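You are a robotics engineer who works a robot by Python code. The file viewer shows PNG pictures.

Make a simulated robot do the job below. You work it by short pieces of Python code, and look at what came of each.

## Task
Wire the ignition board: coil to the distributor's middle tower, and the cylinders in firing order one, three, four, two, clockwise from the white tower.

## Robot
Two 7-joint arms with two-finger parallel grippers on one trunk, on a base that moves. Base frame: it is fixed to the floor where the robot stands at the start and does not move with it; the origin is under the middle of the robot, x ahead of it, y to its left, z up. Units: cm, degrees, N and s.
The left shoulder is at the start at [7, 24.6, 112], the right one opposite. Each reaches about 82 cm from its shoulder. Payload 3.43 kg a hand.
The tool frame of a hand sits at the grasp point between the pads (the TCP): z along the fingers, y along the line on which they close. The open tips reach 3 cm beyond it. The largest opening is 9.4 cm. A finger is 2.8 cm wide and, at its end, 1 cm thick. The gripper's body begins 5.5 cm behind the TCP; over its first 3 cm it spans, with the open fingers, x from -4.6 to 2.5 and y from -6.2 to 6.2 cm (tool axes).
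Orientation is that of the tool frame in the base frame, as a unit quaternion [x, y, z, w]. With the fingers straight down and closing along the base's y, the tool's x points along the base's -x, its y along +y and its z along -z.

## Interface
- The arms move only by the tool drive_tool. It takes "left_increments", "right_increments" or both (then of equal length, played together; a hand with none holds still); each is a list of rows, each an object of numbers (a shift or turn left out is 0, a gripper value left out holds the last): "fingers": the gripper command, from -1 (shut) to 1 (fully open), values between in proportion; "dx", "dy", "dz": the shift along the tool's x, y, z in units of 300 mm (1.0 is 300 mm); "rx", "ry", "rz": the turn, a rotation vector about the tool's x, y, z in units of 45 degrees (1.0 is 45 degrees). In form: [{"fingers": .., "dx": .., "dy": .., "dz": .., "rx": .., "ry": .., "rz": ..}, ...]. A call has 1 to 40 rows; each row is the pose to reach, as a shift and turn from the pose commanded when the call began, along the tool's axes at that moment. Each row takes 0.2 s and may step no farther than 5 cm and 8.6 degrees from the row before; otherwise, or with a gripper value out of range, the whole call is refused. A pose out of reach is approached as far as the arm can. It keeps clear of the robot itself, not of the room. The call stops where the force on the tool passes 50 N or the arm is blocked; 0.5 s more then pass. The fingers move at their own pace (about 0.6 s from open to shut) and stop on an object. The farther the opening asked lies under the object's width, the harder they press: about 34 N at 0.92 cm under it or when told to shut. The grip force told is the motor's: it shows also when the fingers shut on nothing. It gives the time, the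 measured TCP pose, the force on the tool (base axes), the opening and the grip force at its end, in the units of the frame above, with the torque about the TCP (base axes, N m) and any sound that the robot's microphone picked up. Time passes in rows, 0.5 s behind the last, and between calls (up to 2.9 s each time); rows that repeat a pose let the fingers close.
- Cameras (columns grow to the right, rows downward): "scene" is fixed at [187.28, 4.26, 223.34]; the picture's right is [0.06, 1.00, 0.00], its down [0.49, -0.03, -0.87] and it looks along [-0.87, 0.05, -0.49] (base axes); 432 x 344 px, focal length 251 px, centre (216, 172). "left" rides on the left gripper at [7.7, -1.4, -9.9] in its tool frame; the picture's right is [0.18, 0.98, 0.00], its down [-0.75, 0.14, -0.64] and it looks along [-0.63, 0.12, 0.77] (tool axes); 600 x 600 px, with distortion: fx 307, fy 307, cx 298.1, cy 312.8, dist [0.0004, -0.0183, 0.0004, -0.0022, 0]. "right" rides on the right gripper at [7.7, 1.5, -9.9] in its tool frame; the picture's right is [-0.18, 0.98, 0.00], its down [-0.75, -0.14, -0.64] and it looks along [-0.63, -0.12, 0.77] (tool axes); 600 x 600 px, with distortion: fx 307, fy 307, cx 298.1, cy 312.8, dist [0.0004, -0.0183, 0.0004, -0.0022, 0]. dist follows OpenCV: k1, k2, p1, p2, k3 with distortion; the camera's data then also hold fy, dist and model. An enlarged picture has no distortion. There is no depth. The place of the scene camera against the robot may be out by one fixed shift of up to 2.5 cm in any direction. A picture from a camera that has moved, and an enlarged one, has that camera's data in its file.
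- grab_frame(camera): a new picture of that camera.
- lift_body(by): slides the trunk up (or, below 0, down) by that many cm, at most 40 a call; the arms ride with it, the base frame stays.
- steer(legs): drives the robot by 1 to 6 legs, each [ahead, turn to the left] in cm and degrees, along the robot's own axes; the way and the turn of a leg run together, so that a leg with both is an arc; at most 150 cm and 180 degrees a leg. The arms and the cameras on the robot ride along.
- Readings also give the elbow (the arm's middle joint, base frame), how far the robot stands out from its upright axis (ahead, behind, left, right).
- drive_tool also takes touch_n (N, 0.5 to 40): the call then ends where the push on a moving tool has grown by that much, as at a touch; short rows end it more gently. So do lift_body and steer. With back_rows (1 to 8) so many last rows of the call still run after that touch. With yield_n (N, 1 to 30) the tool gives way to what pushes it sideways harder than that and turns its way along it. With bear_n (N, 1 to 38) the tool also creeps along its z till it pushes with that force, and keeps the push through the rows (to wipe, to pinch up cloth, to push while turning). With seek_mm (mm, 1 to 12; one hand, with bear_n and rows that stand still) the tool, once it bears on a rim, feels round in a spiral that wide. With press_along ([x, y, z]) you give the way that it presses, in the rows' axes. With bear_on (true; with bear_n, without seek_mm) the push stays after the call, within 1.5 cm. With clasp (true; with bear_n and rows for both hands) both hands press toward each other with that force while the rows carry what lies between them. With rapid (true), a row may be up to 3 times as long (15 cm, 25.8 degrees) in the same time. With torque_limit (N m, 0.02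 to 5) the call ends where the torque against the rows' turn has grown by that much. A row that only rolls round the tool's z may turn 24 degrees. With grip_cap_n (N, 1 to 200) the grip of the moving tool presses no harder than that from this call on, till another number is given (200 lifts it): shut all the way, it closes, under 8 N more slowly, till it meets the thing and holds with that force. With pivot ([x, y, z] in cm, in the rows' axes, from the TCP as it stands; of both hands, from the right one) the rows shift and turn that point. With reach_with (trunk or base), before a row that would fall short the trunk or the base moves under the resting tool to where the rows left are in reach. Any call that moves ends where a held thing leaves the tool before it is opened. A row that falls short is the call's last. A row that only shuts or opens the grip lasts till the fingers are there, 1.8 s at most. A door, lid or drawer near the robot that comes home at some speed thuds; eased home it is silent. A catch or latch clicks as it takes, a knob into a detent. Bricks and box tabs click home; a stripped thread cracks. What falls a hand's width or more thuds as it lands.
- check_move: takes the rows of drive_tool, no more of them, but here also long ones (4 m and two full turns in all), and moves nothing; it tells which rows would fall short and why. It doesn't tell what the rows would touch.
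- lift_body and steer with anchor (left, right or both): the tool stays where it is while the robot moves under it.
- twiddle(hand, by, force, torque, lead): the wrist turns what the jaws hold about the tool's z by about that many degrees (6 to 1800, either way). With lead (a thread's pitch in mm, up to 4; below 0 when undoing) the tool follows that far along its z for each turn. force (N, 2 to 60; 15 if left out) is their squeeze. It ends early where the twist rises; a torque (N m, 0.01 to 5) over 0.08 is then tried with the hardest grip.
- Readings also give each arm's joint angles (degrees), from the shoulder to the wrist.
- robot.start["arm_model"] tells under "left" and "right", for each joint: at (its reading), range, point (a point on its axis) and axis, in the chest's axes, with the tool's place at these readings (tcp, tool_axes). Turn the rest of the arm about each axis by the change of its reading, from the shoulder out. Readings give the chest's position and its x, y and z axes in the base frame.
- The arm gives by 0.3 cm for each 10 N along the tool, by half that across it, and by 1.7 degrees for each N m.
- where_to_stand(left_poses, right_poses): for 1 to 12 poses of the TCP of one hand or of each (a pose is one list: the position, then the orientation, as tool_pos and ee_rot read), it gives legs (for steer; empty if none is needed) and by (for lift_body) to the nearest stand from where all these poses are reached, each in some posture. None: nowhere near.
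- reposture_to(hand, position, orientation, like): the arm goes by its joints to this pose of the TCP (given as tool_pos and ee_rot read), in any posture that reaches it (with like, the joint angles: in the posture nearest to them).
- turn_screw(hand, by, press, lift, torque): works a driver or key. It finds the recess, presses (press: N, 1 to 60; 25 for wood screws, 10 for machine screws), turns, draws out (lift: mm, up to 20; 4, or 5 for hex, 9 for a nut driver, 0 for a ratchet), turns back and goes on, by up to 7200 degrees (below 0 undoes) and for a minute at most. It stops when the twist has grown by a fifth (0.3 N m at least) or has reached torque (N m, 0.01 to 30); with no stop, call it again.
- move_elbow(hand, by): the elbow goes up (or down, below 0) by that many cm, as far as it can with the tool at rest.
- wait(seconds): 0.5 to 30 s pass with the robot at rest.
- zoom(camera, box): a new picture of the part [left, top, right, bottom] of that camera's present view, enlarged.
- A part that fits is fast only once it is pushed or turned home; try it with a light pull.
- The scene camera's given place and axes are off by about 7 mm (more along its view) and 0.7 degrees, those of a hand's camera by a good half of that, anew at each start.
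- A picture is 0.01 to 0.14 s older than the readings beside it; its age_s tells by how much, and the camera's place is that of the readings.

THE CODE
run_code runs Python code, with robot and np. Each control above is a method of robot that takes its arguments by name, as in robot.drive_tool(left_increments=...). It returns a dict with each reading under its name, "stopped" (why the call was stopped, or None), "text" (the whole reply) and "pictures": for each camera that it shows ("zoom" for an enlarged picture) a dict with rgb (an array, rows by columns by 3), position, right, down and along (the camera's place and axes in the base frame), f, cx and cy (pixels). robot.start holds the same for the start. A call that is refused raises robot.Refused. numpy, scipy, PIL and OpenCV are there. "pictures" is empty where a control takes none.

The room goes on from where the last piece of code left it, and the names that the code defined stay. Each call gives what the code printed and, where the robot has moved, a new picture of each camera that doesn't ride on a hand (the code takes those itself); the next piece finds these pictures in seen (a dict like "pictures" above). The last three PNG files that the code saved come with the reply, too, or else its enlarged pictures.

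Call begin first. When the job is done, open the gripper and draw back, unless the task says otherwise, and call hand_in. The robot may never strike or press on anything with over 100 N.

Request:
begin()

```text
The code runs in /workdir/runs/start0.
time_s: 0.0
left_tool_pos: [36.82, 45.83, 113.39]
left_ee_rot: [0.0, 1.0, 0.0, 0.001]
left_ft_force: [-0.3, -0.4, -0.8]
left_moment: [0.0, 0.01, 0.0]
left_grip_width: 9.38
left_finger_force: 0.1
left_joint angles: [169.6, -9.3, -44.3, 107.6, 39.4, -85.4, -23.2]
left_elbow: [14.25, 22.17, 140.15]
right_tool_pos: [48.86, -0.56, 120.77]
right_ee_rot: [0.0, 1.0, 0.002, -0.001]
right_ft_force: [-1.2, -0.3, 0.3]
right_moment: [-0.02, -0.01, -0.01]
right_grip_width: 9.4
right_finger_force: 0.1
right_joint angles: [143.0, 4.3, 58.7, 65.6, 107.7, 116.9, -170.6]
right_elbow: [25.72, -24.33, 134.39]
trunk travel left (down, up): [-70.0, 14.0]
robot x, y, heading: [-0.17, 0.11, -0.0]
stands out: [54.4, 27.2, 52.0, 32.1]
chest position: [0.12, -0.02, 111.95]
chest axes: [[1.0, 0.0, -0.0001], [0.0, 1.0, -0.0001], [0.0001, 0.0001, 1.0]]
at 0 s; pictures: scene
```

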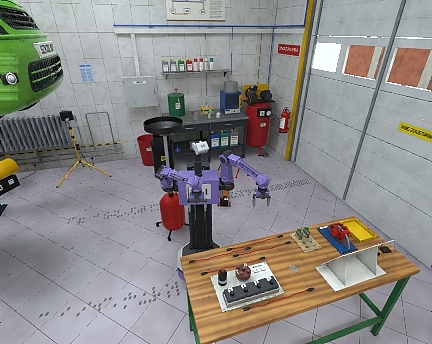

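```python
from PIL import Image
import json
def save(p,name):
    Image.fromarray(np.asarray(p['rgb']).astype(np.uint8)).save(name)
print(robot.start.keys())
r=robot.zoom(camera='scene',box=[180,225,330,344]); save(r['pictures']['zoom'],'z.png')
print({k:v for k,v in r['pictures']['zoom'].items() if k!='rgb'}, r['pictures']['zoom']['rgb'].shape)
for c in ['left','right']:
    r=robot.grab_frame(camera=c); save(r['pictures'][c],c+'.png')
    print({k:v for k,v in r['pictures'][c].items() if k!='rgb'})
print(robot.start['arm_model'])
```

```text
dict_keys(['stopped', 'text', 'time_s', 'left_tool_pos', 'left_ee_rot', 'left_ft_force', 'left_moment', 'left_grip_width', 'left_finger_force', 'left_joint angles', 'left_elbow', 'right_tool_pos', 'right_ee_rot', 'right_ft_force', 'right_moment', 'right_grip_width', 'right_finger_force', 'right_joint angles', 'right_elbow', 'trunk travel left (down, up)', 'robot x, y, heading', 'stands out', 'chest position', 'chest axes', 'pictures', 'arm_model'])
{'position': array([187.28,   4.26, 223.34]), 'right': array([0.0588, 0.9983, 0.    ]), 'down': array([ 0.4885, -0.0288, -0.8721]), 'along': array([-0.8706,  0.0513, -0.4893]), 'f': 722.5, 'cx': 103.7, 'cy': -151.4, 'age_s': 0.071} (344, 432, 3)
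{'position': array([ 28.94,  44.36, 123.29]), 'right': array([-0.1848,  0.9828,  0.0015]), 'down': array([0.7536, 0.1408, 0.6421]), 'along': array([ 0.6309,  0.1198, -0.7666]), 'f': 307.0, 'cx': 298.1, 'cy': 312.8, 'fy': 307.0, 'dist': array([ 0.0004, -0.0183,  0.0004, -0.0022,  0.    ]), 'model': 'radial', 'age_s': 0.03}
{'position': array([ 41.23,   1.  , 130.66]), 'right': array([0.1862, 0.9825, 0.0012]), 'down': array([ 0.7541, -0.1437,  0.6409]), 'along': array([ 0.6299, -0.1184, -0.7676]), 'f': 307.0, 'cx': 298.1, 'cy': 312.8, 'fy': 307.0, 'dist': array([ 0.0004, -0.0183,  0.0004, -0.0022,  0.    ]), 'model': 'radial', 'age_s': 0.038}
{'left': {'at': [169.6, -9.35, -44.33, 107.63, 39.42, -85.37, -23.23], 'range': [[-66.0, 170.0], [-23.0, 147.0], [-147.0, 147.0], [2.0, 144.0], [-164.0, 164.0], [-164.0, 164.0], [-172.0, 172.0]], 'point': [[6.99, 17.69, 0.01], [6.99, 24.62, 0.01], [8.53, 23.2, 8.44], [14.29, 21.95, 28.06], [22.25, 29.67, 27.46], [36.72, 45.74, 20.4], [36.72, 45.74, 14.9]], 'axis': [[0.0, -1.0, -0.0001], [-0.9836, 0.0, 0.1804], [-0.178, 0.1626, -0.9705], [-0.6663, 0.7058, 0.2405], [-0.6362, -0.7063, 0.3104], [0.3414, -0.7958, 0.5001], [-0.0003, -0.0002, 1.0]], 'slides': [False, False, False, False, False, False, False], 'tcp': [36.73, 45.74, 1.4], 'tool_axes': [[-1.0, 0.0, -0.0003], [0.0, 1.0, 0.0002], [0.0003, 0.0002, -1.0]]}, 'right': {'at': [142.99, 4.28, 58.69, 65.62, 107.7, 116.93, -170.62], 'range': [[-66.0, 170.0], [-23.0, 147.0], [-147.0, 147.0], [2.0, 144.0], [-164.0, 164.0], [-164.0, 164.0], [-172.0, 172.0]], 'point': [[6.99, -17.72, 0.01], [6.99, -24.64, 0.0], [12.2, -25.29, 6.92], [25.71, -24.28, 22.29], [33.85, -17.55, 25.72], [48.88, -0.6, 27.78], [48.87, -0.59, 22.28]], 'axis': [[0.0, -1.0, -0.0001], [0.7986, 0.0001, -0.6019], [0.6002, -0.0748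, 0.7964], [-0.6589, 0.5182, 0.5453], [0.6608, 0.7451, 0.0903], [-0.1396, 0.8554, -0.4988], [-0.0005, 0.0015, -1.0]], 'slides': [False, False, False, False, False, False, False], 'tcp': [48.87, -0.57, 8.78], 'tool_axes': [[-1.0, 0.0022, 0.0005], [0.0022, 1.0, 0.0015], [-0.0005, 0.0015, -1.0]]}}
at 0 s; pictures: z.png, left.png, right.png
```

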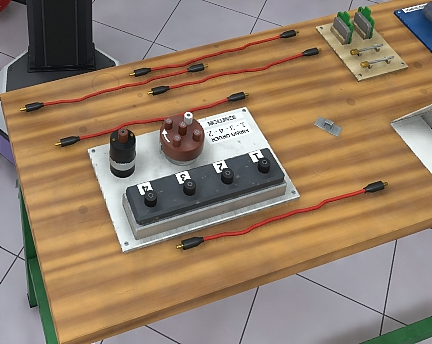

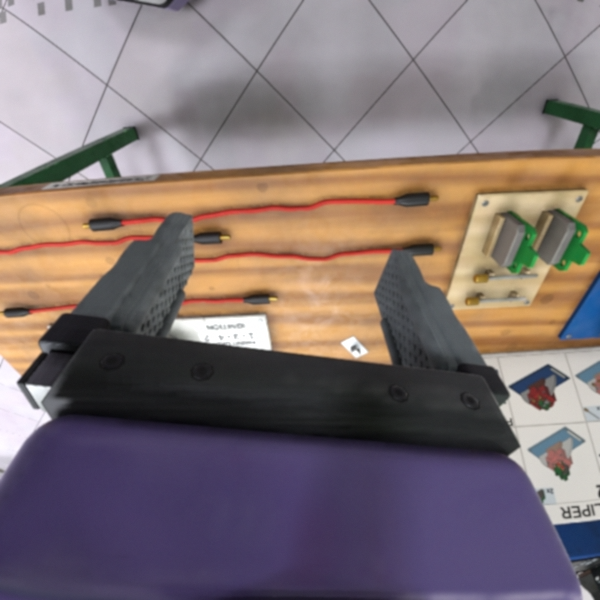

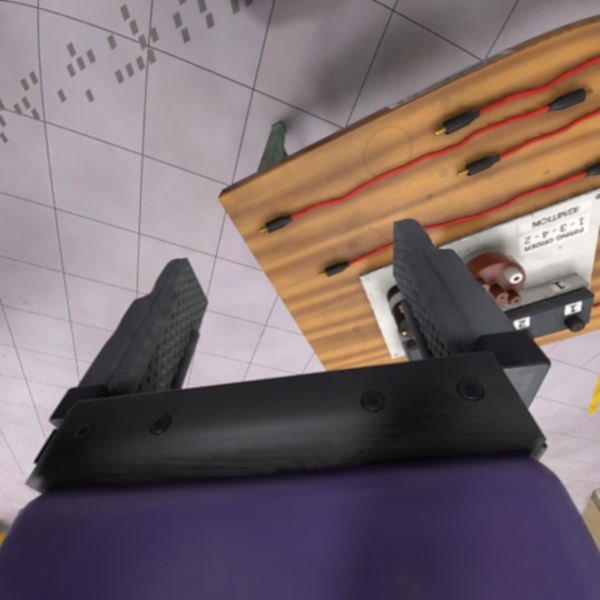

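```python
r=robot.zoom(camera='scene',box=[210,255,290,319]); save(r['pictures']['zoom'],'z.png')
r=robot.zoom(camera='right',box=[350,150,600,400]); save(r['pictures']['zoom'],'z2.png')
r=robot.zoom(camera='scene',box=[140,110,432,344]); save(r['pictures']['zoom'],'z3.png')
```

```text
at 0 s; pictures: z.png, z2.png, z3.png
```

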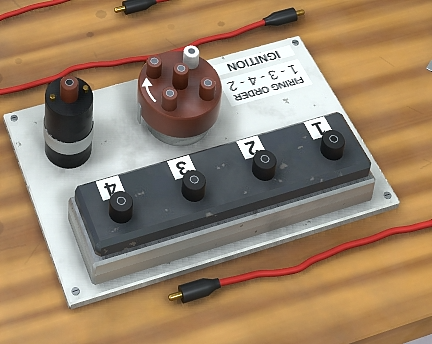

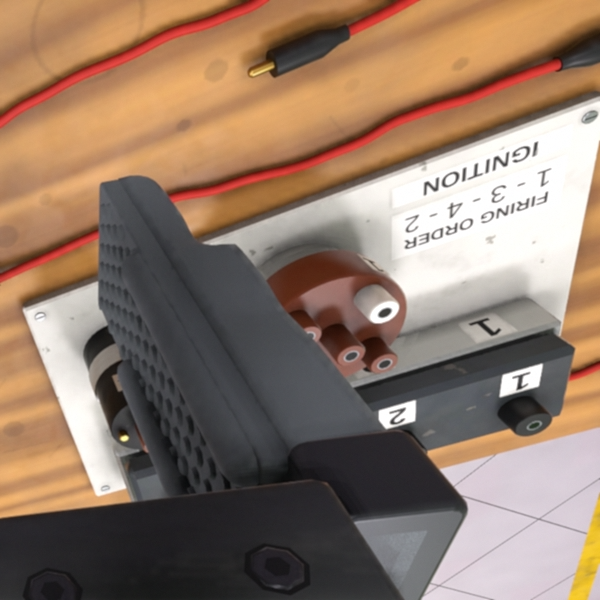

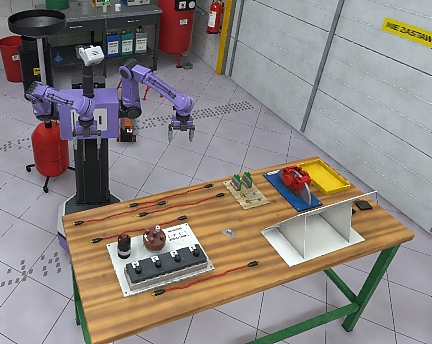

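```python
import cv2
from scipy.spatial.transform import Rotation as Rot
np.set_printoptions(precision=2,suppress=True,linewidth=150)
def ray(p,u,v):
    if 'dist' in p and p.get('dist') is not None:
        K=np.array([[p['f'],0,p['cx']],[0,p.get('fy',p['f']),p['cy']],[0,0,1.]])
        x,y=cv2.undistortPoints(np.array([[[u,v]]],float),K,np.array(p['dist'],float))[0,0]
    else:
        x,y=(u-p['cx'])/p['f'],(v-p['cy'])/p['f']
    d=np.array(p['right'])*x+np.array(p['down'])*y+np.array(p['along'])
    return np.array(p['position'],float),d/np.linalg.norm(d)
def proj(p,X):
    X=np.atleast_2d(X)-p['position']
    c=np.stack([X@p['right'],X@p['down'],X@p['along']],1)
    if 'dist' in p and p.get('dist') is not None:
        K=np.array([[p['f'],0,p['cx']],[0,p.get('fy',p['f']),p['cy']],[0,0,1.]])
        return cv2.projectPoints(c,np.zeros(3),np.zeros(3),K,np.array(p['dist'],float))[0][:,0]
    return np.stack([p['cx']+p['f']*c[:,0]/c[:,2],p['cy']+p['f']*c[:,1]/c[:,2]],1)
def tri(obs):
    A=np.zeros((3,3));b=np.zeros(3);R=[]
    for p,u,v in obs:
        o,d=ray(p,u,v);M=np.eye(3)-np.outer(d,d);A+=M;b+=M@o;R.append((o,M))
    X=np.linalg.solve(A,b)
    return X,[round(float(np.linalg.norm(M@(X-o))),2) for o,M in R]
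def onz(p,u,v,z):
    o,d=ray(p,u,v);return o+d*(z-o[2])/d[2]
S1=robot.zoom(camera='scene',box=[210,255,290,319])['pictures']['zoom']
R1=robot.zoom(camera='right',box=[350,150,600,400])['pictures']['zoom']
S0=robot.zoom(camera='scene',box=[180,225,330,344])['pictures']['zoom']
for n,a,b in [('white',(191,50),(385,312)),('mid',(180,68),(351,355)),('c1',(334,139),(534,425)),('corner',(295,42),(589,116)),('corner2',(14,118),(40,315)),('corner3',(76,291),(105,488))]:
    print(n,tri([(S1,*a),(R1,*b)]))
```

```text
white (array([74.36, 30.36, 89.67]), [0.12, 0.12])
mid (array([77.39, 28.52, 90.22]), [0.13, 0.13])
c1 (array([87.83, 44.66, 89.79]), [0.16, 0.16])
corner (array([66.6 , 45.92, 81.18]), [0.23, 0.23])
corner2 (array([76.19,  8.26, 81.06]), [0.17, 0.17])
corner3 (array([98.88, 13.94, 81.34]), [0.2, 0.2])
at 0 s; pictures: 008_zoom.png, 009_zoom.png, 010_zoom.png
```

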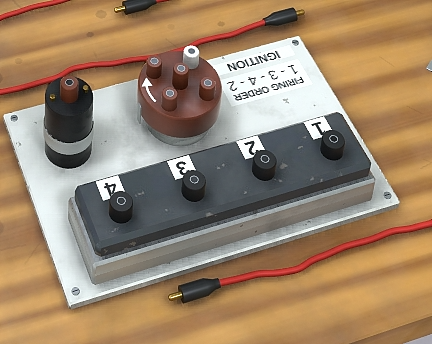

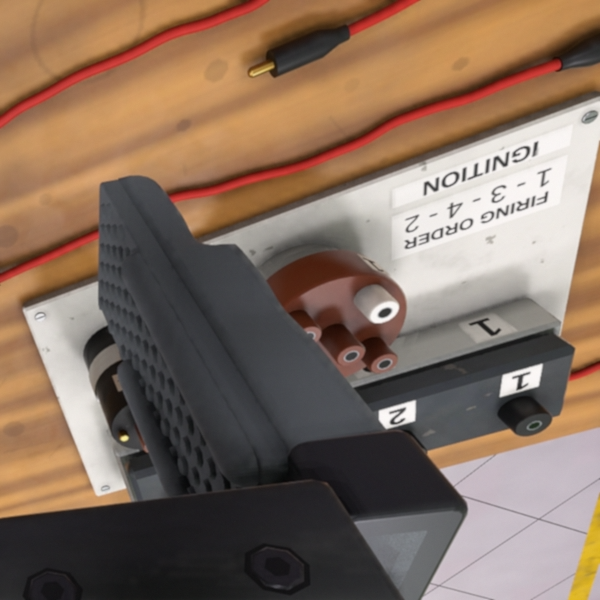

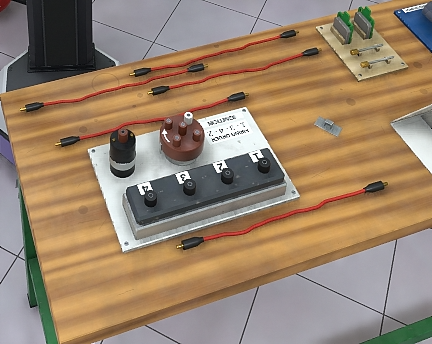

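```python
zt=80.5
for n,a in dict(L1a=(22,108),L1b=(208,66),L2a=(131,74),L2b=(299,33),L3a=(149,93),L3b=(320,50),L4a=(55,144),L4b=(249,94),L5a=(177,247),L5b=(388,183),tc=(0,94),tc2=(60,343),tedge=(432,0),tfar=(432,222),small=(328,127),sw=(365,80),ramp=(392,123)).items():
    print(n,onz(S0,*a,zt))
for n,a in dict(coil=(69,82),t1=(153,61),t2=(170,94),t3=(208,84),w=(191,50),m=(180,68),c4=(121,202),c3=(194,180),c2=(264,159),c1=(334,139)).items():
    print(n,onz(S1,*a,89.8))
p=seen['scene'] if 'scene' in seen else robot.start['pictures']['scene']
for a in [(182,257),(199,343),(420,268),(358,218)]: print(onz(p,*a,zt))
```

```text
L1a [62.34 -8.54 80.5 ]
L1b [51.39 39.75 80.5 ]
L2a [52.96 19.28 80.5 ]
L2b [40.8  67.22 80.5 ]
L3a [59.49 23.23 80.5 ]
L3b [47.48 70.99 80.5 ]
L4a [73.32 -0.43 80.5 ]
L4b [61.29 48.32 80.5 ]
L5a [99.64 24.39 80.5 ]
L5b [87.88 73.17 80.5 ]
tc [ 57.6  -14.25  80.5 ]
tc2 [116.27   0.47  80.5 ]
tedge [ 29.68 110.3   80.5 ]
tfar [97.41 78.72 80.5 ]
small [72.34 64.86 80.5 ]
sw [58.51 79.18 80.5 ]
ramp [72.1  80.63 80.5 ]
coil [78.36 14.95 89.8 ]
t1 [75.9  25.37 89.8 ]
t2 [80.76 26.72 89.8 ]
t3 [79.62 31.44 89.8 ]
w [74.54 30.23 89.8 ]
m [77.12 28.47 89.8 ]
c4 [94.39 19.32 89.8 ]
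c3 [92.2 27.7 89.8]
c2 [90.04 35.99 89.8 ]
c1 [87.94 44.51 89.8 ]
[ 57.49 -12.8   80.5 ]
[115.89  -0.48  80.5 ]
[ 76.91 152.13  80.5 ]
[ 22.75 138.7   80.5 ]
at 0 s; pictures: none, as the robot has not moved
```

```python
import time
ST=dict(robot.start)
def upd(r):
    for k,v in r.items():
        if k not in('pictures',): ST[k]=v
    return r
def pose(h):
    return np.array(ST[h+'_tool_pos'],float),Rot.from_quat(ST[h+'_ee_rot']).as_matrix()
def mkR(z,x):
    z=np.array(z,float);z/=np.linalg.norm(z);x=np.array(x,float);x=x-z*(x@z);x/=np.linalg.norm(x)
    return np.stack([x,np.cross(z,x),z],1)
def quat(R): return Rot.from_matrix(R).as_quat().tolist()
def row(p0,R0,p,R,f=None):
    d=R0.T@(p-p0)/30.;rv=np.degrees(Rot.from_matrix(R0.T@R).as_rotvec())/45.
    o=dict(dx=d[0],dy=d[1],dz=d[2],rx=rv[0],ry=rv[1],rz=rv[2]);o={k:float(v) for k,v in o.items()}
    if f is not None:o['fingers']=float(f)
    return o
def interp(p0,R0,p,R,n):
    rv=Rot.from_matrix(R0.T@R).as_rotvec()
    return [(p0+(p-p0)*t,R0@Rot.from_rotvec(rv*t).as_matrix()) for t in np.arange(1,n+1)/n]
def nsteps(p0,R0,p,R,sp=3.,sr=6.):
    return max(1,int(np.ceil(np.linalg.norm(p-p0)/sp)),int(np.ceil(np.degrees(Rot.from_matrix(R0.T@R).magnitude())/sr)))
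def show(h=None):
    for k in ([h] if h else ['left','right']):
        print(k,'pos',ST[k+'_tool_pos'],'z',pose(k)[1][:,2],'x',pose(k)[1][:,0],'F',ST[k+'_ft_force'],'w',ST[k+'_grip_width'],'gf',ST[k+'_finger_force'],'q',ST[k+'_joint angles'],'elb',ST[k+'_elbow'])
    if ST.get('stopped'): print('STOPPED',ST['stopped'])
def grab(c,name=None):
    p=robot.grab_frame(camera=c)['pictures'][c]
    if name: save(p,name)
    return p
def zoom(c,box,name=None):
    p=robot.zoom(camera=c,box=[int(b) for b in box])['pictures']['zoom']
    if name: save(p,name)
    return p
zoom('scene',[160,170,280,344],'z.png')
zoom('scene',[170,220,432,344],'z2.png')
r=robot.wait(seconds=0.5);print(r['text'])
```

```text
time_s: 0.5
left_tool_pos: [36.82, 45.83, 113.39]
left_ee_rot: [0.0, 1.0, 0.0, 0.001]
left_ft_force: [0.3, -0.2, 0.0]
left_mean force: [0.17, -0.31, 0.56]
left_moment: [-0.03, -0.01, 0.01]
left_grip_width: 9.38
left_finger_force: 0.0
left_joint angles: [169.6, -9.4, -44.3, 107.6, 39.4, -85.4, -23.2]
left_elbow: [14.25, 22.17, 140.15]
right_tool_pos: [48.86, -0.56, 120.77]
right_ee_rot: [0.0, 1.0, 0.002, -0.001]
right_ft_force: [-0.2, -0.1, 0.1]
right_mean force: [0.23, -0.02, 0.09]
right_moment: [-0.01, -0.01, -0.01]
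right_grip_width: 9.4
right_finger_force: 0.0
right_joint angles: [143.0, 4.3, 58.7, 65.6, 107.7, 116.9, -170.6]
right_elbow: [25.72, -24.33, 134.39]
trunk travel left (down, up): [-70.0, 14.0]
robot x, y, heading: [-0.17, 0.11, -0.0]
stands out: [54.4, 27.2, 52.0, 32.1]
chest position: [0.12, -0.02, 111.95]
chest axes: [[1.0, 0.0, -0.0001], [0.0, 1.0, -0.0001], [0.0001, 0.0001, 1.0]]
at 1 s; pictures: scene, z.png, z2.png
```

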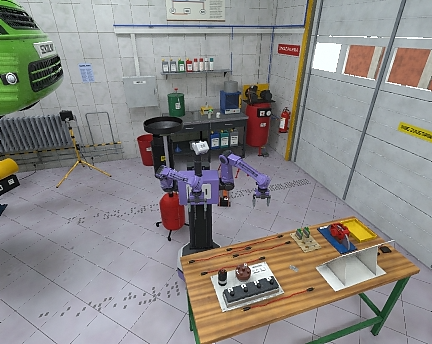

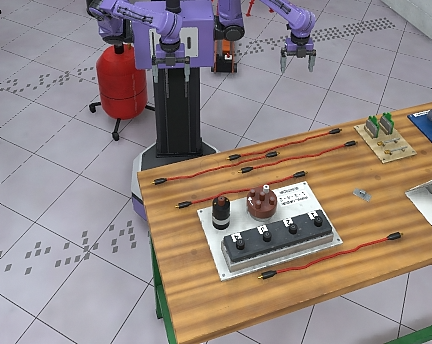

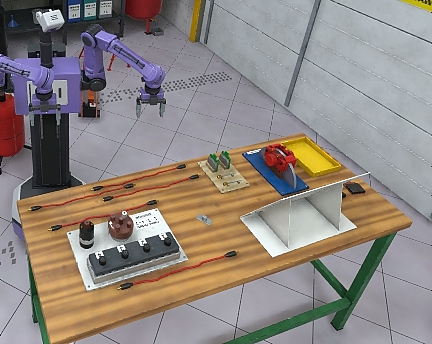

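```python
A=np.radians(13.7);U=np.array([np.cos(A),np.sin(A),0]);V=np.array([-np.sin(A),np.cos(A),0]);Z=np.array([0,0,1.])
def uvz(X): X=np.asarray(X,float);return np.stack([X@U,X@V,X@Z],-1)
def W(u,v,z): return u*U+v*V+z*Z
tgt=W(24,14,0);print(tgt)
a=np.degrees(np.arctan2(tgt[1],tgt[0]))
r=upd(robot.steer(legs=[[0,float(a)],[float(np.linalg.norm(tgt)),0],[0,float(13.7-a)]]));print(r['text'])
grab('left','left.png');grab('right','right.png')
```

```text
[20.   19.29  0.  ]
time_s: 6.4
left_tool_pos: [45.18, 73.48, 113.33]
left_ee_rot: [-0.122, 0.992, 0.0, 0.001]
left_ft_force: [-0.8, -0.2, 0.1]
left_moment: [0.0, 0.02, 0.01]
left_grip_width: 9.38
left_finger_force: 0.2
left_joint angles: [169.7, -9.3, -44.3, 107.6, 39.3, -85.4, -23.1]
left_elbow: [29.21, 44.69, 140.61]
right_tool_pos: [68.18, 31.47, 120.71]
right_ee_rot: [-0.122, 0.993, 0.001, -0.001]
right_ft_force: [-0.4, 0.3, -0.7]
right_moment: [0.01, 0.0, 0.0]
right_grip_width: 9.4
right_finger_force: 0.1
right_joint angles: [142.9, 4.3, 58.8, 65.6, 107.6, 117.0, -170.6]
right_elbow: [51.68, 2.86, 134.28]
trunk travel left (down, up): [-70.0, 14.0]
robot x, y, heading: [20.59, 20.39, 14.4]
stands out: [54.4, 27.2, 51.9, 32.1]
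chest position: [20.68, 20.04, 112.13]
chest axes: [[0.9702, 0.2425, -0.0001], [-0.2425, 0.9702, 0.0003], [0.0002, -0.0003, 1.0]]
at 6 s; pictures: scene, left.png, right.png
```

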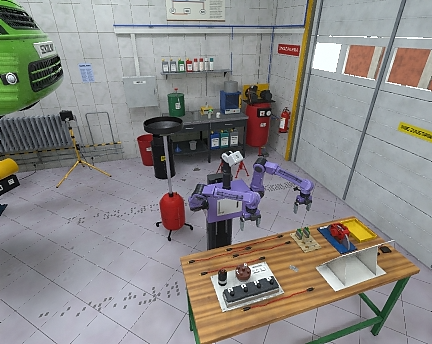

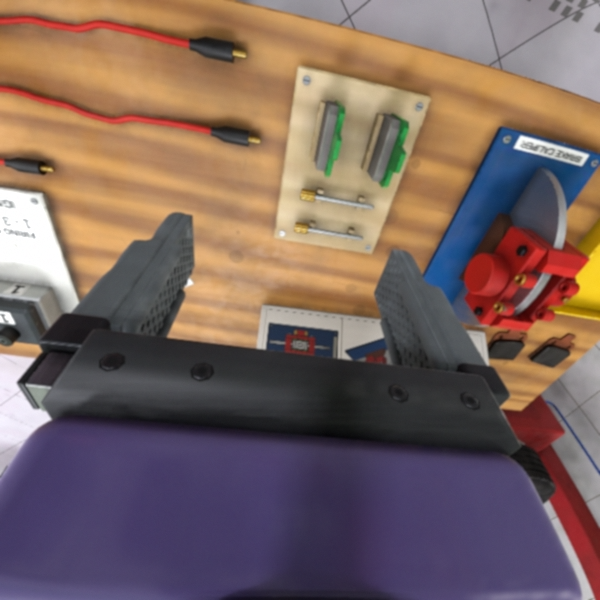

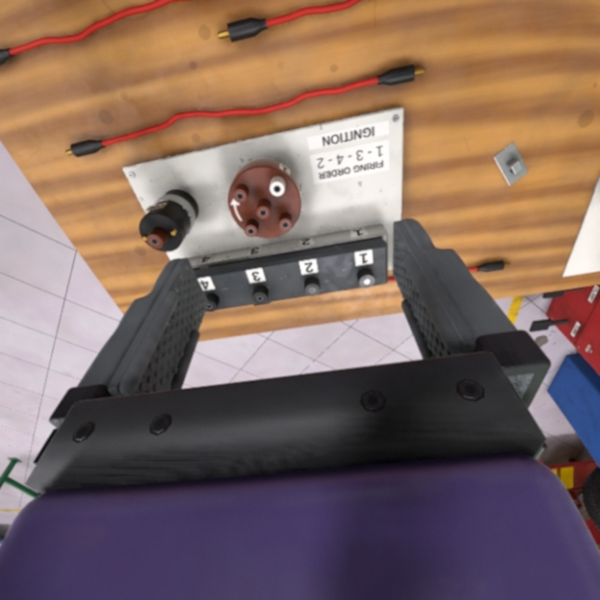

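```python
AM=robot.start['arm_model']
def fk(h,q,full=False):
    m=AM[h];R=np.eye(3);t=np.zeros(3);pts=[];axs=[]
    for i in range(7):
        p=np.array(m['point'][i]);a=np.array(m['axis'][i]);a=a/np.linalg.norm(a)
        pts.append(R@p+t);axs.append(R@a)
        Ri=Rot.from_rotvec(a*np.radians(q[i]-m['at'][i])).as_matrix()
        t=t+R@(p-Ri@p);R=R@Ri
    P=R@np.array(m['tcp'])+t;RR=R@np.array(m['tool_axes']).T
    return (P,RR,np.array(pts),np.array(axs)) if full else (P,RR)
def chest(): return np.array(ST['chest position']),np.array(ST['chest axes']).T
for h in('left','right'):
    c,C=chest();P,R=fk(h,ST[h+'_joint angles']);print(c+C@P,ST[h+'_tool_pos'])
p=grab('right');print(p['position'],(p['position']-pose('right')[0])@pose('right')[1])
p=grab('left');print(p['position'],(p['position']-pose('left')[0])@pose('left')[1])
zoom('right',[210,140,330,260],'z.png');zoom('right',[190,0,290,100],'z2.png');zoom('left',[170,0,270,100],'z3.png')
```

```text
[ 45.2   73.34 113.59] [45.18, 73.48, 113.33]
[ 68.22  31.35 120.89] [68.18, 31.47, 120.71]
[ 60.3   30.93 130.59] [ 7.79  1.41 -9.86]
[ 38.09  70.29 123.31] [ 7.63 -1.38 -9.99]
at 6 s; pictures: z.png, z2.png, z3.png
```

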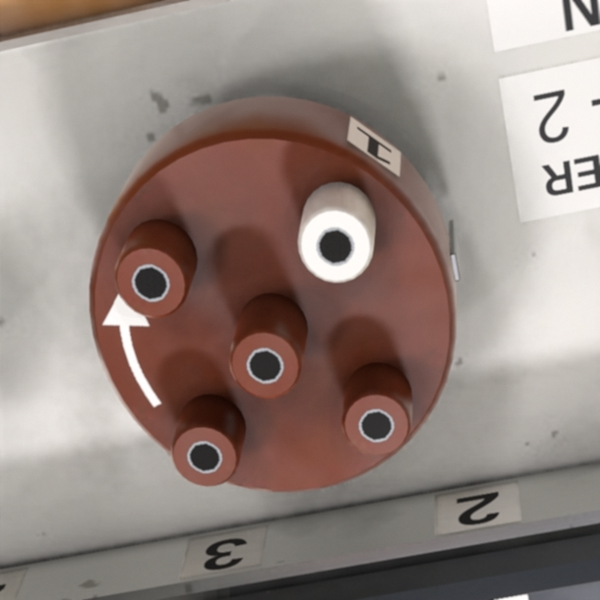

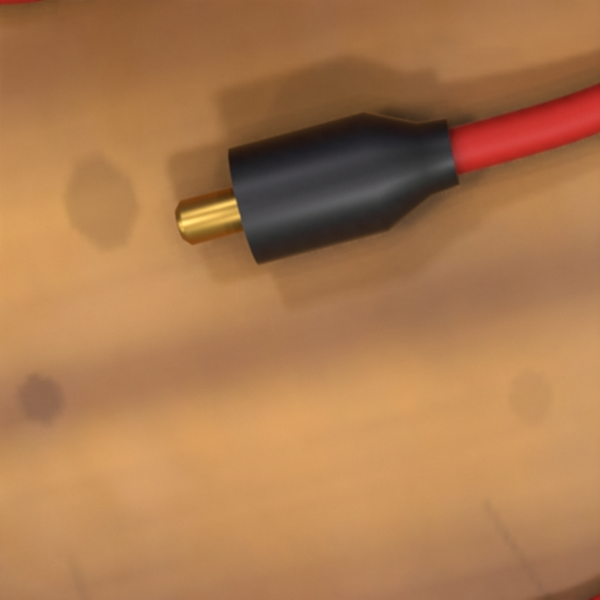

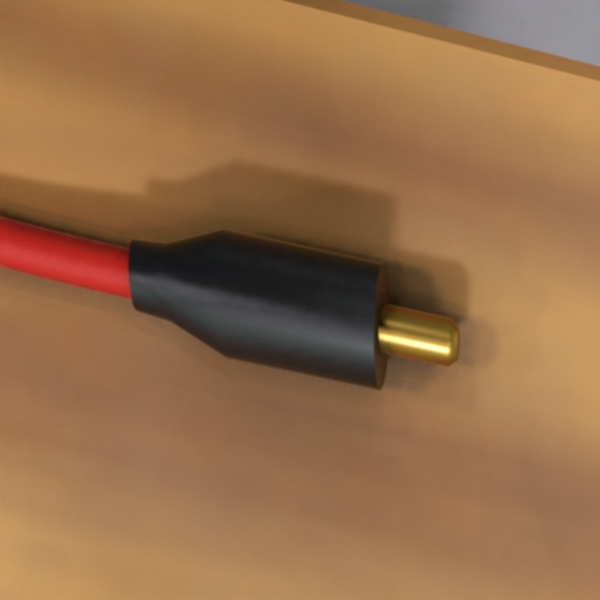

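```python
def path_rows(h,way,sp=3.,sr=6.,f=None,start=None):
    p0,R0=start or pose(h);seq=[];pp,RR=p0,R0
    for p,R in way:
        p=np.array(p,float);seq+=interp(pp,RR,p,R,nsteps(pp,RR,p,R,sp,sr));pp,RR=p,R
    return p0,R0,seq
def check(h,way,sp=4.,sr=8.):
    p0,R0,seq=path_rows(h,way,sp,sr)
    if len(seq)>40: seq=[seq[int(round(i))] for i in np.linspace(0,len(seq)-1,40)]
    return robot.check_move(**{h+'_increments':[row(p0,R0,p,R) for p,R in seq]})['text']
def go(h,way,sp=3.,sr=6.,f=None,**kw):
    p0,R0,seq=path_rows(h,way,sp,sr)
    while seq:
        part,seq=seq[:40],seq[40:]
        r=upd(robot.drive_tool(**{h+'_increments':[row(p0,R0,p,R,f) for p,R in part]},**kw))
        p0,R0=pose(h)
        e=np.linalg.norm(p0-part[-1][0]);er=np.degrees(Rot.from_matrix(R0.T@part[-1][1]).magnitude())
        if r['stopped'] or e>0.6 or er>2:
            print('go:',h,'stopped',r['stopped'],'err',round(e,2),round(er,1));
            if not kw.get('touch_n'): print(r['text'][:600])
            return False
    return True
def Rz(a): return Rot.from_euler('z',a,degrees=True).as_matrix()
def Rax(ax,a): return Rot.from_rotvec(np.array(ax)/np.linalg.norm(ax)*np.radians(a)).as_matrix()
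RD=mkR(-Z,-U)
SOCK=dict(coil=[78.36,14.95,89.8],t1=[75.9,25.37,89.8],t2=[80.76,26.72,89.8],t3=[79.62,31.44,89.8],w=[74.54,30.23,89.8],m=[77.5,28.47,90.2],c4=[94.39,19.32,89.8],c3=[92.2,27.7,89.8],c2=[90.04,35.99,89.8],c1=[87.94,44.51,89.8])
SOCK={k:np.array(v) for k,v in SOCK.items()}
p=grab('right')
for k in SOCK: print(k,uvz(SOCK[k]),proj(p,SOCK[k]))
print(uvz(pose('right')[0]),uvz(pose('left')[0]),uvz(ST['chest position']))
for w in [(W(78,4,112),RD),(W(82,8,110),Rz(30)@RD),(W(80,8,110),Rz(-30)@RD)]:
    print(check('right',[w]))
```

```text
coil [79.67 -4.03 89.8 ] [[173.82 217.93]]
t1 [79.75  6.67 89.8 ] [[249.25 204.61]]
t2 [84.79  6.83 89.8 ] [[260.16 238.57]]
t3 [84.8  11.69 89.8 ] [[293.29 233.01]]
w [79.58 11.72 89.8 ] [[285.94 196.56]]
m [82.04  9.31 90.2 ] [[272.26 218.64]]
c4 [96.28 -3.58 89.8 ] [[218.44 309.41]]
c3 [96.14  5.08 89.8 ] [[267.43 301.56]]
c2 [96.   13.64 89.8 ] [[317.85 293.52]]
c1 [95.98 22.42 89.8 ] [[371.64 285.52]]
[ 73.69  14.43 120.71] [ 61.3   60.69 113.33] [ 24.84  14.57 112.13]
every row is in reach
right hand would fall short: row 1, 2, 3, 4 (row 1: joint 7 at its end (1 is at the shoulder); short by 1.7 cm and 3.0 degrees; another posture of the arm reaches the last pose; with reach_with the robot looks for a place from which the rows are in reach)
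every row is in reach
at 6 s; pictures: scene
```

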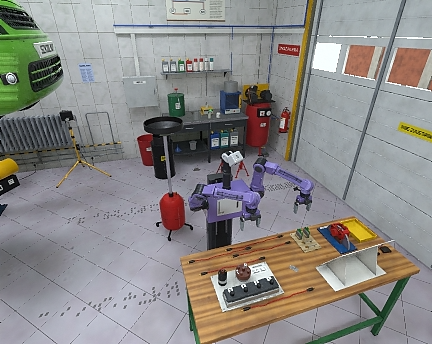

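```python
VIEWS=[]
def snap(h,name=None):
    p=grab(h,name);p['tcp']=pose(h);p['hand']=h;return p
P0=snap('right')
go('right',[(W(80,4,110),Rz(-10)@RD)]);P1=snap('right','a.png');show('right')
save(P1,'a.png')
X={}
```

```text
right pos [76.89, 22.88, 109.87] z [ 0.  0. -1.] x [-1.   -0.06 -0.  ] F [0.5, 0.1, -0.4] w 9.4 gf 0.0 q [134.1, 18.4, 52.4, 76.5, 103.6, 101.1, -159.5] elb [56.05, -3.94, 130.22]
at 8 s; pictures: scene, a.png
```

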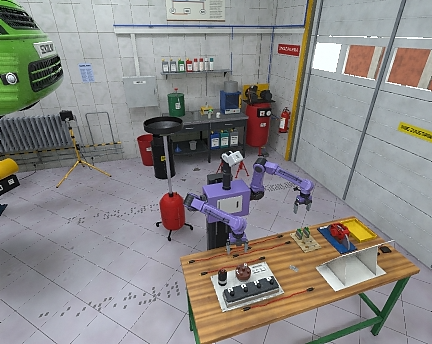

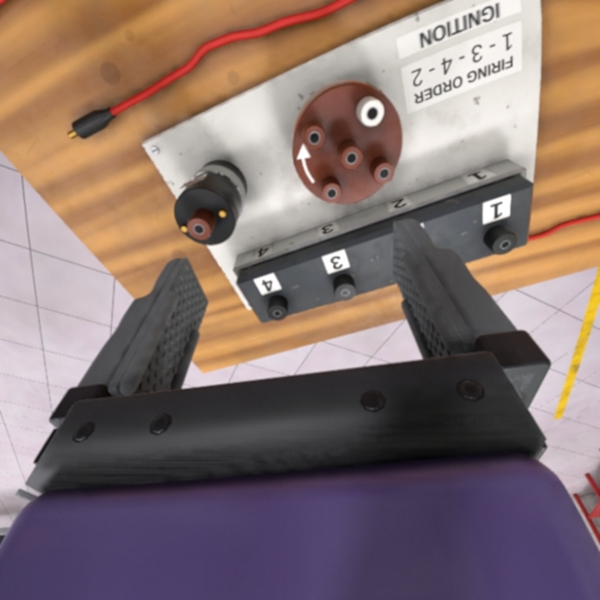

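```python
a0=dict(coil=(155,240),t1=(240,196.5),t2=(251,231),t3=(285,225),w=(277,189),m=(263,213),c4=(208,303),c3=(260,296),c2=(312,288),c1=(367,281))
a1=dict(coil=(199,229),t1=(314,137),t2=(331,193),t3=(384,173),w=(372,113),m=(351,157),c4=(277,313),c3=(346,291),c1=(505,243))
for k in a1:
    Xk,e=tri([(P0,*a0[k]),(P1,*a1[k])]);SOCK[k]=Xk;print(k,uvz(Xk),e)
SOCK['c2']=(SOCK['c1']+SOCK['c3'])/2
def zoom_at(h,p,Xw,half=50):
    u,v=proj(p,Xw)[0]
    if not(15<u<585 and 15<v<585): return None
    u=np.clip(u,half,600-half);v=np.clip(v,half,600-half)
    return zoom(h,[u-half,v-half,u+half,v+half])
def find_hole(z,Xw,rad=0.42,search=0.9):
    # dark disc with bright ring; template on the plane z=const
    o=np.array(z['position']);n=121;ext=1.5
    g=np.linspace(-ext,ext,n);GX,GY=np.meshgrid(g,g)
    pts=np.stack([Xw[0]+GX,Xw[1]+GY,np.full_like(GX,Xw[2])],-1).reshape(-1,3)
    px=proj(z,pts).reshape(n,n,2).astype(np.float32)
    im=cv2.remap(np.asarray(z['rgb']).astype(np.float32),px[...,0],px[...,1],cv2.INTER_LINEAR)
    gray=im[...,1]*.5+im[...,2]*.5
    s=2*ext/(n-1);k=int(0.6/s);gg=np.arange(-k,k+1)*s;rr=np.hypot(*np.meshgrid(gg,gg))
    T=np.exp(-((rr-rad-0.04)/0.04)**2);T/=T.sum();D=np.exp(-((rr-rad+0.08)/0.04)**2);D/=D.sum()
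    sc=cv2.filter2D(np.log(gray+10),-1,(T-D).astype(np.float32))
    sc[np.hypot(GX,GY)>search]=-9
    i,j=np.unravel_index(sc.argmax(),sc.shape)
    def par(a,b,c): return 0 if min(a,c)<-8 else 0.5*(a-c)/(a-2*b+c)
    dx=g[j]+s*par(*sc[i,j-1:j+2]);dy=g[i]+s*par(*sc[i-1:i+2,j])
    Xh=np.array([Xw[0]+dx,Xw[1]+dy,Xw[2]])
    im=im.clip(0,255).astype(np.uint8).copy();cv2.drawMarker(im,(int(j),int(i)),(0,255,0),0,6)
    return proj(z,Xh)[0],float(sc[i,j]),im,Xh
ims=[]
for k in SOCK:
    z=zoom_at('right',P1,SOCK[k]);res=[find_hole(z,SOCK[k],rad=r_) for r_ in (0.34,0.38,0.42,0.46)];print(k,[round(x[1],2) for x in res]);ims.append(res[2][2])
Image.fromarray(np.vstack([np.hstack(ims[:5]),np.hstack(ims[5:])])).resize((1210,484)).save('a.png')
```

```text
coil [81.19 -6.49 92.57] [0.04, 0.04]
t1 [77.97  6.18 91.45] [0.01, 0.01]
t2 [82.95  6.14 90.97] [0.02, 0.02]
t3 [82.69 11.   91.57] [0.04, 0.04]
w [77.95 10.98 91.43] [0.03, 0.03]
m [80.35  8.6  92.03] [0.01, 0.01]
c4 [92.46 -3.23 93.35] [0.29, 0.29]
c3 [93.65  4.62 91.66] [0.16, 0.16]
c1 [93.87 21.48 91.4 ] [0.04, 0.04]
coil [0.45, 0.58, 0.98, 0.8]
t1 [0.64, 1.1, 0.99, 0.26]
t2 [0.53, 0.91, 0.94, 0.33]
t3 [0.52, 0.9, 0.77, 0.22]
w [0.67, 1.06, 1.3, 1.06]
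m [0.6, 1.05, 0.93, 0.22]
c4 [1.01, 1.03, 0.28, 0.2]
c3 [0.32, 0.51, 0.36, 0.13]
c2 [0.07, 0.07, 0.07, 0.07]
c1 [0.64, 1.07, 0.89, 0.17]
at 8 s; pictures: a.png
```

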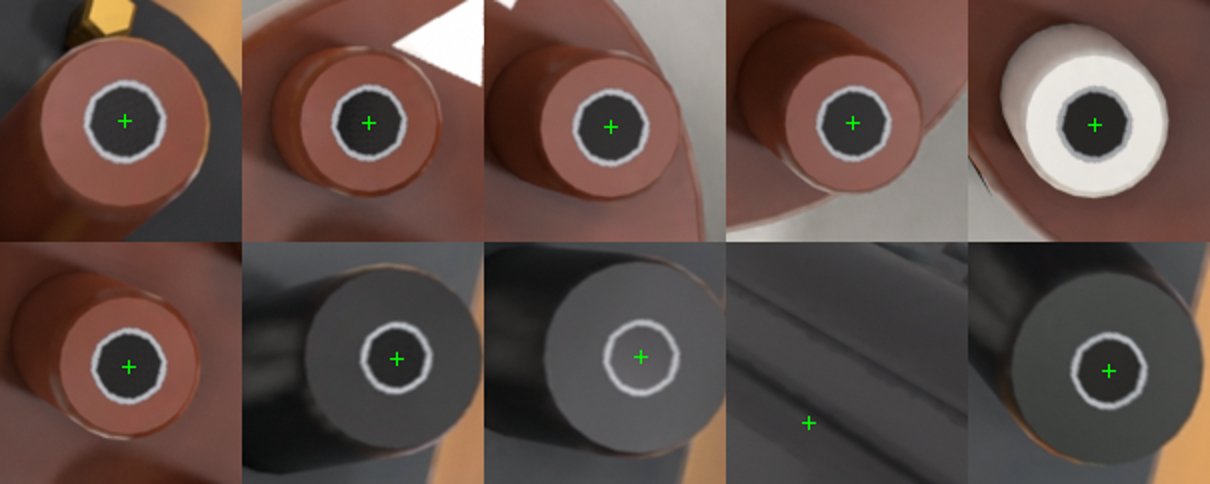

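```python
OBS=[]
def observe(h,keys=None,search=1.2,tag=None):
    p=snap(h);ims=[];n=0
    for k in (keys or SOCK):
        z=zoom_at(h,p,SOCK[k])
        if z is None: continue
        px,sc,im,Xh=find_hole(z,SOCK[k],rad=0.39,search=search)
        if sc>0.45 and 5<px[0]<595 and 5<px[1]<595:
            OBS.append(dict(h=h,k=k,cam={a:b for a,b in z.items() if a!='rgb'},px=px,view=len(VIEWS),sc=sc));n+=1
    VIEWS.append(p);print('view',len(VIEWS)-1,h,n,'cam-in-tool',(p['position']-p['tcp'][0])@p['tcp'][1])
    return p
SOCK['c4']=W(93.8,-3.9,91.5);SOCK['c2']=W(93.8,13,91.5)
observe('right')
cands=[(W(86,8,106),Rz(-40)@RD),(W(84,10,106),Rz(-80)@RD),(W(84,4,106),Rz(-80)@Rax(U,20)@RD),(W(84,12,108),Rz(-20)@Rax(V,-20)@RD),(W(80,12,108),Rax(V,20)@RD),(W(88,14,106),RD)]
for w in cands: print(check('right',[w]))
```

```text
view 0 right 9 cam-in-tool [  7.79   1.33 -10.04]
every row is in reach
every row is in reach
every row is in reach
every row is in reach
right hand would fall short: row 2, 3 (row 2: joint 7 at its end (1 is at the shoulder); short by 1.4 cm and 4.0 degrees; another posture of the arm reaches the last pose; with reach_with the robot looks for a place from which the rows are in reach)
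right hand would fall short: row 3, 4 (row 3: joint 7 at its end (1 is at the shoulder); short by 0.7 cm and 1.0 degrees; another posture of the arm reaches the last pose; with reach_with the robot looks for a place from which the rows are in reach)
at 8 s; pictures: scene, 051_zoom.png, 052_zoom.png, 053_zoom.png
```

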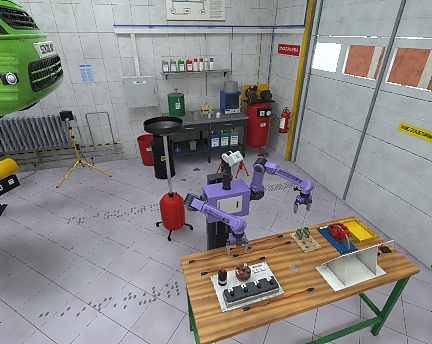

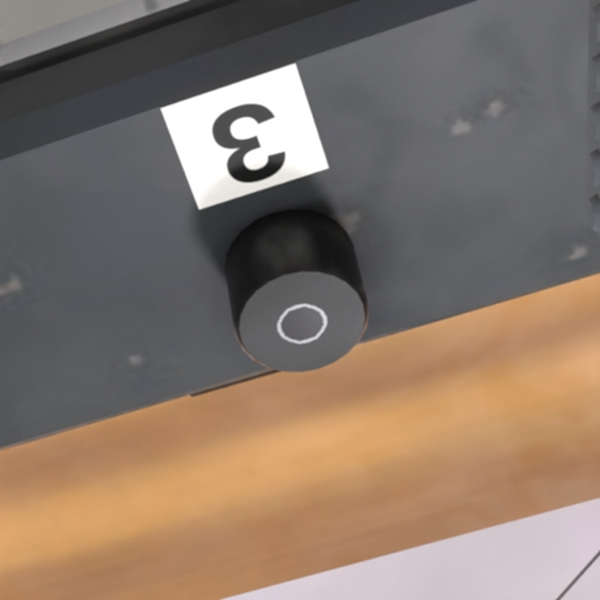

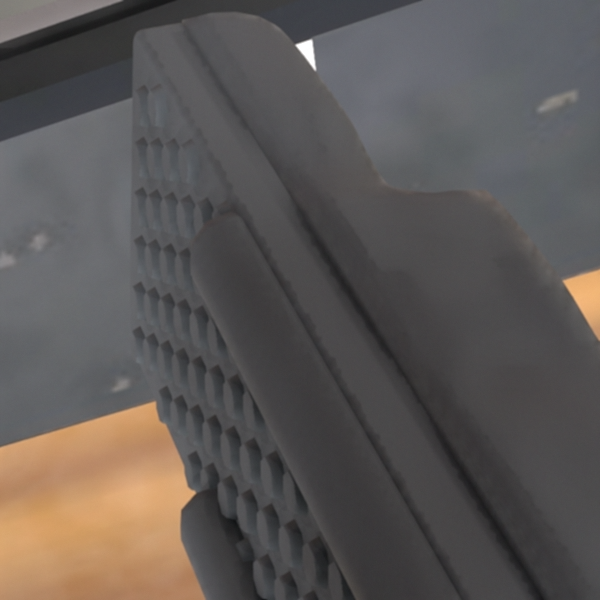

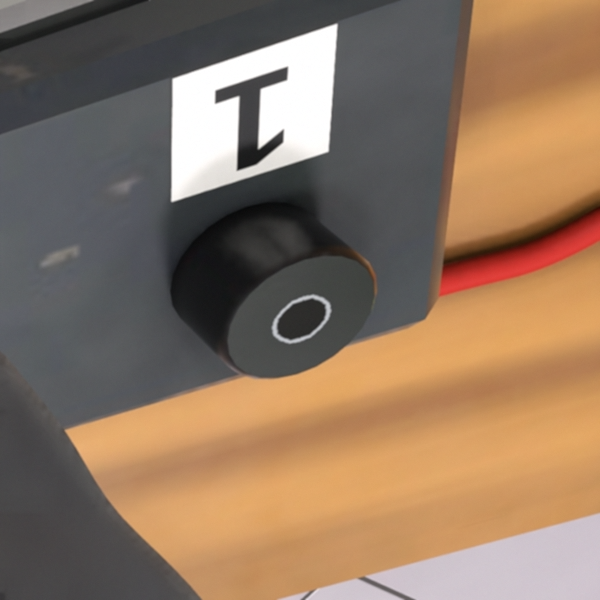

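```python
for w in [(W(86,8,106),Rz(-40)@RD),(W(84,10,106),Rz(-80)@RD),(W(84,4,106),Rz(-80)@Rax(U,20)@RD),(W(84,2,108),Rz(-110)@RD),(W(86,14,108),Rz(-30)@Rax(V,20)@RD),(W(84,12,108),Rz(-20)@Rax(V,-20)@RD),(W(74,10,104),Rz(-15)@RD)]:
    t=check('right',[w])
    if 'every row' not in t: print(t);continue
    if not go('right',[w]): break
    p=observe('right',search=1.4)
from scipy.optimize import least_squares
MOUNT={'left':np.zeros(6),'right':np.zeros(6)}
def corr(cam,m):
    c=dict(cam);B=np.stack([cam['right'],cam['down'],cam['along']],1)
    c['position']=np.array(cam['position'])+B@m[:3];B2=B@Rot.from_rotvec(np.radians(m[3:])).as_matrix()
    c['right'],c['down'],c['along']=B2.T;return c
def bundle(pervw=0.0):
    ks=list(SOCK);nv=len(VIEWS)
    def un(x): return {k:x[3*i:3*i+3] for i,k in enumerate(ks)},{'left':x[30:36],'right':x[36:42]},x[42:].reshape(-1,6)
    def f(x,raw=False):
        S,M,D=un(x);r=[]
        for o in OBS:
            c=corr(o['cam'],M[o['h']]+(D[o['view']] if pervw else 0));d=(S[o['k']]-c['position'])@c['along']
            r+=list((proj(c,S[o['k']])[0]-o['px'])*d/c['f']/0.01)
        if raw: return np.array(r).reshape(-1,2)*0.01
        r+=list(x[30:42]/0.3)
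        if pervw: r+=list((D/np.array([pervw]*3+[pervw*1.5]*3)).ravel())
        return np.array(r)
    x0=np.concatenate([np.concatenate([SOCK[k] for k in ks]),MOUNT['left'],MOUNT['right']]+([np.zeros(6*nv)] if pervw else []))
    s=least_squares(f,x0,loss='soft_l1',f_scale=3);S,M,D=un(s.x);res=f(s.x,True)
    return S,M,D,res
S,M,D,res=bundle()
for k in S: print(k,uvz(S[k]))
print(M)
for v in range(len(VIEWS)):
    i=[j for j,o in enumerate(OBS) if o['view']==v];print(v,len(i),np.median(res[i],0).round(3),np.abs(res[i]).max())
save(p,'a.png')
```

```text
view 1 right 7 cam-in-tool [ 7.92  1.55 -9.93]
view 2 right 5 cam-in-tool [ 7.78  1.31 -9.92]
view 3 right 8 cam-in-tool [ 7.67  1.41 -9.96]
view 4 right 8 cam-in-tool [ 7.49  1.46 -9.86]
right hand would fall short: row 10, 11 (row 10: the arm is stretched; short by 0.8 cm and 6.0 degrees; no clear posture reaches the last pose from here; it does with the base 10.0 cm ahead and 0.0 to the left; it does with the tool turned by [27.0, -8.0, -10.0] degrees about the base axes; with reach_with the robot looks for a place from which the rows are in reach)
view 5 right 7 cam-in-tool [ 7.68  1.38 -9.89]
view 6 right 6 cam-in-tool [  7.81   1.29 -10.02]
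coil [80.79 -5.21 94.7 ]
t1 [78.18  6.44 91.42]
t2 [83.02  6.49 91.41]
t3 [82.94 11.34 91.4 ]
w [78.11 11.28 91.41]
m [80.57  8.88 92.03]
c4 [94.54 -3.79 91.36]
c3 [94.45  4.77 91.35]
c2 [94.13 13.4  91.6 ]
c1 [94.4  22.09 91.02]
{'left': array([ 0., -0., -0.,  0.,  0.,  0.]), 'right': array([ 0.24,  0.04,  0.01,  0.01,  0.25, -0.28])}
0 9 [ 0.01 -0.  ] 0.05041315626340765
1 7 [-0.03  0.13] 0.14862856136677838
2 5 [0.1  0.04] 0.10842532771947903
3 8 [ 0.   -0.03] 0.03934444963562953
4 8 [-0.01  0.01] 0.025223765820847455
5 7 [ 0.01 -0.01] 0.05481762312608001
6 6 [-0.   -0.02] 0.045101331489587365
at 21 s; pictures: scene, a.png
```

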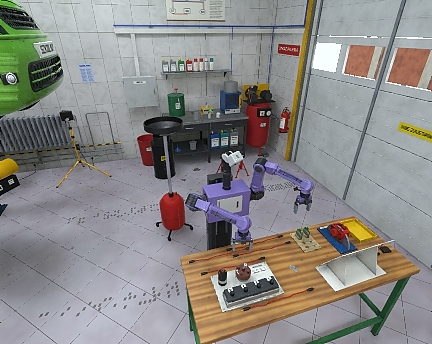

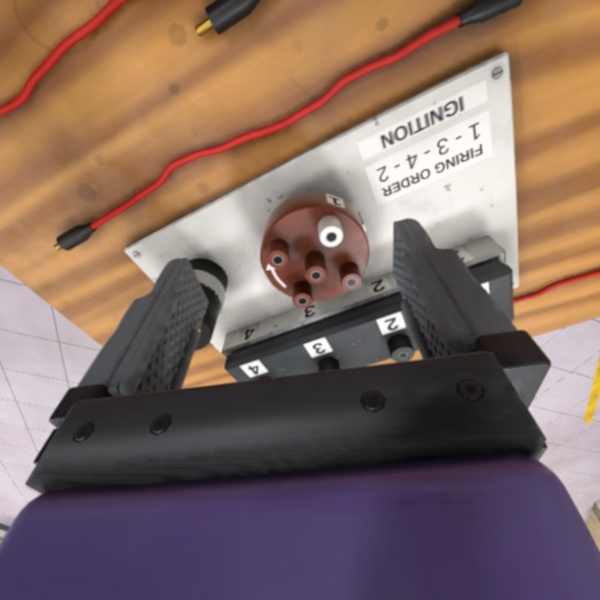

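```python
S,M,D,res=bundle(0.07)
for k in S: print(k,uvz(S[k]),sum(o['k']==k for o in OBS))
print(M);print(D,np.abs(res).max())
SOCK.update(S);MOUNT.update(M)
def toolcam(z,h,p=None):
    # camera in tool frame with the nominal mount
    n=dict(left=([7.7,-1.4,-9.9]),right=([7.7,1.5,-9.9]))[h];P,R=pose(h)
    c=dict(z);c['position']=np.array(n,float)
    B=R.T@np.stack([z['right'],z['down'],z['along']],1);c['right'],c['down'],c['along']=B.T
    return corr(c,MOUNT[h])
def rect(c,O,ex,ey,xr,yr,s=0.02,grid=1.0):
    gx=np.arange(xr[0],xr[1],s);gy=np.arange(yr[0],yr[1],s);GX,GY=np.meshgrid(gx,gy)
    pts=np.array(O)+GX[...,None]*np.array(ex)+GY[...,None]*np.array(ey)
    px=proj(c,pts.reshape(-1,3)).reshape(*GX.shape,2).astype(np.float32)
    im=cv2.remap(np.asarray(c['rgb']).astype(np.uint8),px[...,0],px[...,1],cv2.INTER_LINEAR).copy()
    if grid:
        ov=im.copy()
        for x in np.arange(np.ceil(xr[0]/grid)*grid,xr[1],grid):
            j=int(round((x-xr[0])/s));cv2.line(ov,(j,0),(j,im.shape[0]),(0,255,255),1);cv2.putText(im,'%g'%x,(j+2,12),0,0.4,(255,255,0),1)
        for y in np.arange(np.ceil(yr[0]/grid)*grid,yr[1],grid):
            i=int(round((y-yr[0])/s));cv2.line(ov,(0,i),(im.shape[1],i),(0,255,255),1);cv2.putText(im,'%g'%y,(2,i-2),0,0.4,(255,255,0),1)
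        im=cv2.addWeighted(im,.75,ov,.25,0)
    return im
def gam(im,g=0.6): return (255*(np.asarray(im)/255.)**g).astype(np.uint8)
z=zoom('right',[70,230,250,410]);c=toolcam(z,'right')
i1=rect(c,[0,-4.7,0],[1,0,0],[0,0,1],(-3,3),(-4,4),0.015)
z=zoom('right',[360,200,540,380]);c=toolcam(z,'right')
i2=rect(c,[0,4.7,0],[1,0,0],[0,0,1],(-3,3),(-4,4),0.015)
Image.fromarray(gam(np.hstack([i1,i2]))).save('a.png')
sp=seen['scene'];u,v=proj(sp,pose('left')[0]+[0,0,8])[0];zoom('scene',[u-22,v-18,u+22,v+18],'b.png')
```

```text
coil [80.71 -5.18 94.77] 4
t1 [78.18  6.45 91.49] 5
t2 [83.    6.49 91.49] 5
t3 [82.95 11.31 91.49] 7
w [78.14 11.27 91.51] 6
m [80.57  8.88 92.11] 6
c4 [94.42 -3.79 91.56] 6
c3 [94.34  4.74 91.57] 5
c2 [94.26 13.26 91.58] 4
c1 [94.21 21.8  91.54] 2
{'left': array([ 0.,  0., -0.,  0., -0., -0.]), 'right': array([ 0.22,  0.03, -0.02, -0.16,  0.16, -0.01])}
[[ 0.01 -0.03 -0.02  0.06  0.   -0.01]
 [-0.05  0.09  0.02 -0.04 -0.01 -0.02]
 [ 0.07 -0.01  0.02 -0.07  0.06  0.04]
 [ 0.02 -0.03  0.01  0.01 -0.03 -0.04]
 [-0.04 -0.02  0.    0.01  0.01 -0.06]
 [-0.02  0.04 -0.08 -0.03 -0.03  0.07]
 [ 0.03 -0.04  0.04  0.03  0.    0.02]] 0.018986816340219
at 21 s; pictures: a.png, b.png
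```

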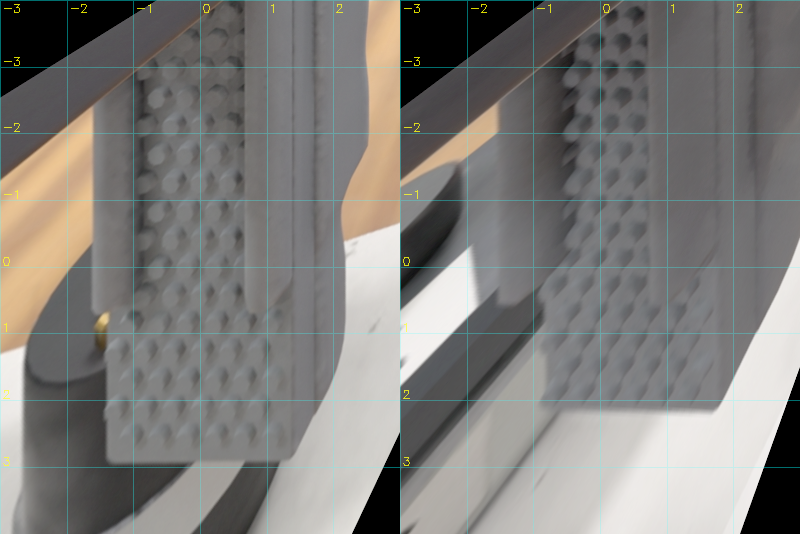

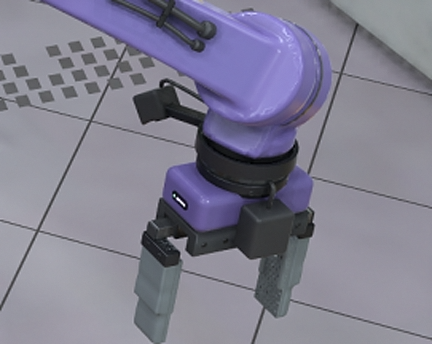

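```python
w=(W(66,-16,108),Rz(-20)@RD);print(check('right',[w]))
go('right',[(W(72,4,110),Rz(-15)@RD),w]);show('right');PR=snap('right','b.png')
for w in [(W(74,16,110),RD),(W(84,16,108),Rz(30)@RD),(W(84,10,108),Rz(-30)@RD),(W(84,10,108),Rz(-70)@RD),(W(84,14,108),Rz(70)@RD)]:
    print(check('left',[w]))
```

```text
every row is in reach
right pos [67.85, 0.21, 107.8] z [-0.  0. -1.] x [-0.99  0.11  0.  ] F [-0.4, -1.0, 0.1] w 9.4 gf 0.1 q [155.6, 68.2, 43.3, 117.6, 76.5, 117.0, -157.7] elb [46.62, -25.67, 122.47]
left hand would fall short: row 3, 4, 5, 6, 7, 8, 9, 10, 11, 12 (row 3: the arm would meet the robot's body; short by 3.9 cm and 0.0 degrees; another posture of the arm reaches the last pose; with reach_with the robot looks for a place from which the rows are in reach)
every row is in reach
left hand would fall short: row 4, 5, 6, 7, 8, 9, 10, 11, 12, 13, 14 (row 4: the arm would meet the robot's body; short by 3.6 cm and 2.0 degrees; another posture of the arm reaches the last pose; with reach_with the robot looks for a place from which the rows are in reach)
left hand would fall short: row 4, 5, 6, 7, 8, 9, 10, 11, 12, 13, 14 (row 4: the arm would meet the robot's body; short by 3.5 cm and 4.0 degrees; another posture of the arm reaches the last pose; with reach_with the robot looks for a place from which the rows are in reach)
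every row is in reach
at 23 s; pictures: scene, b.png
```

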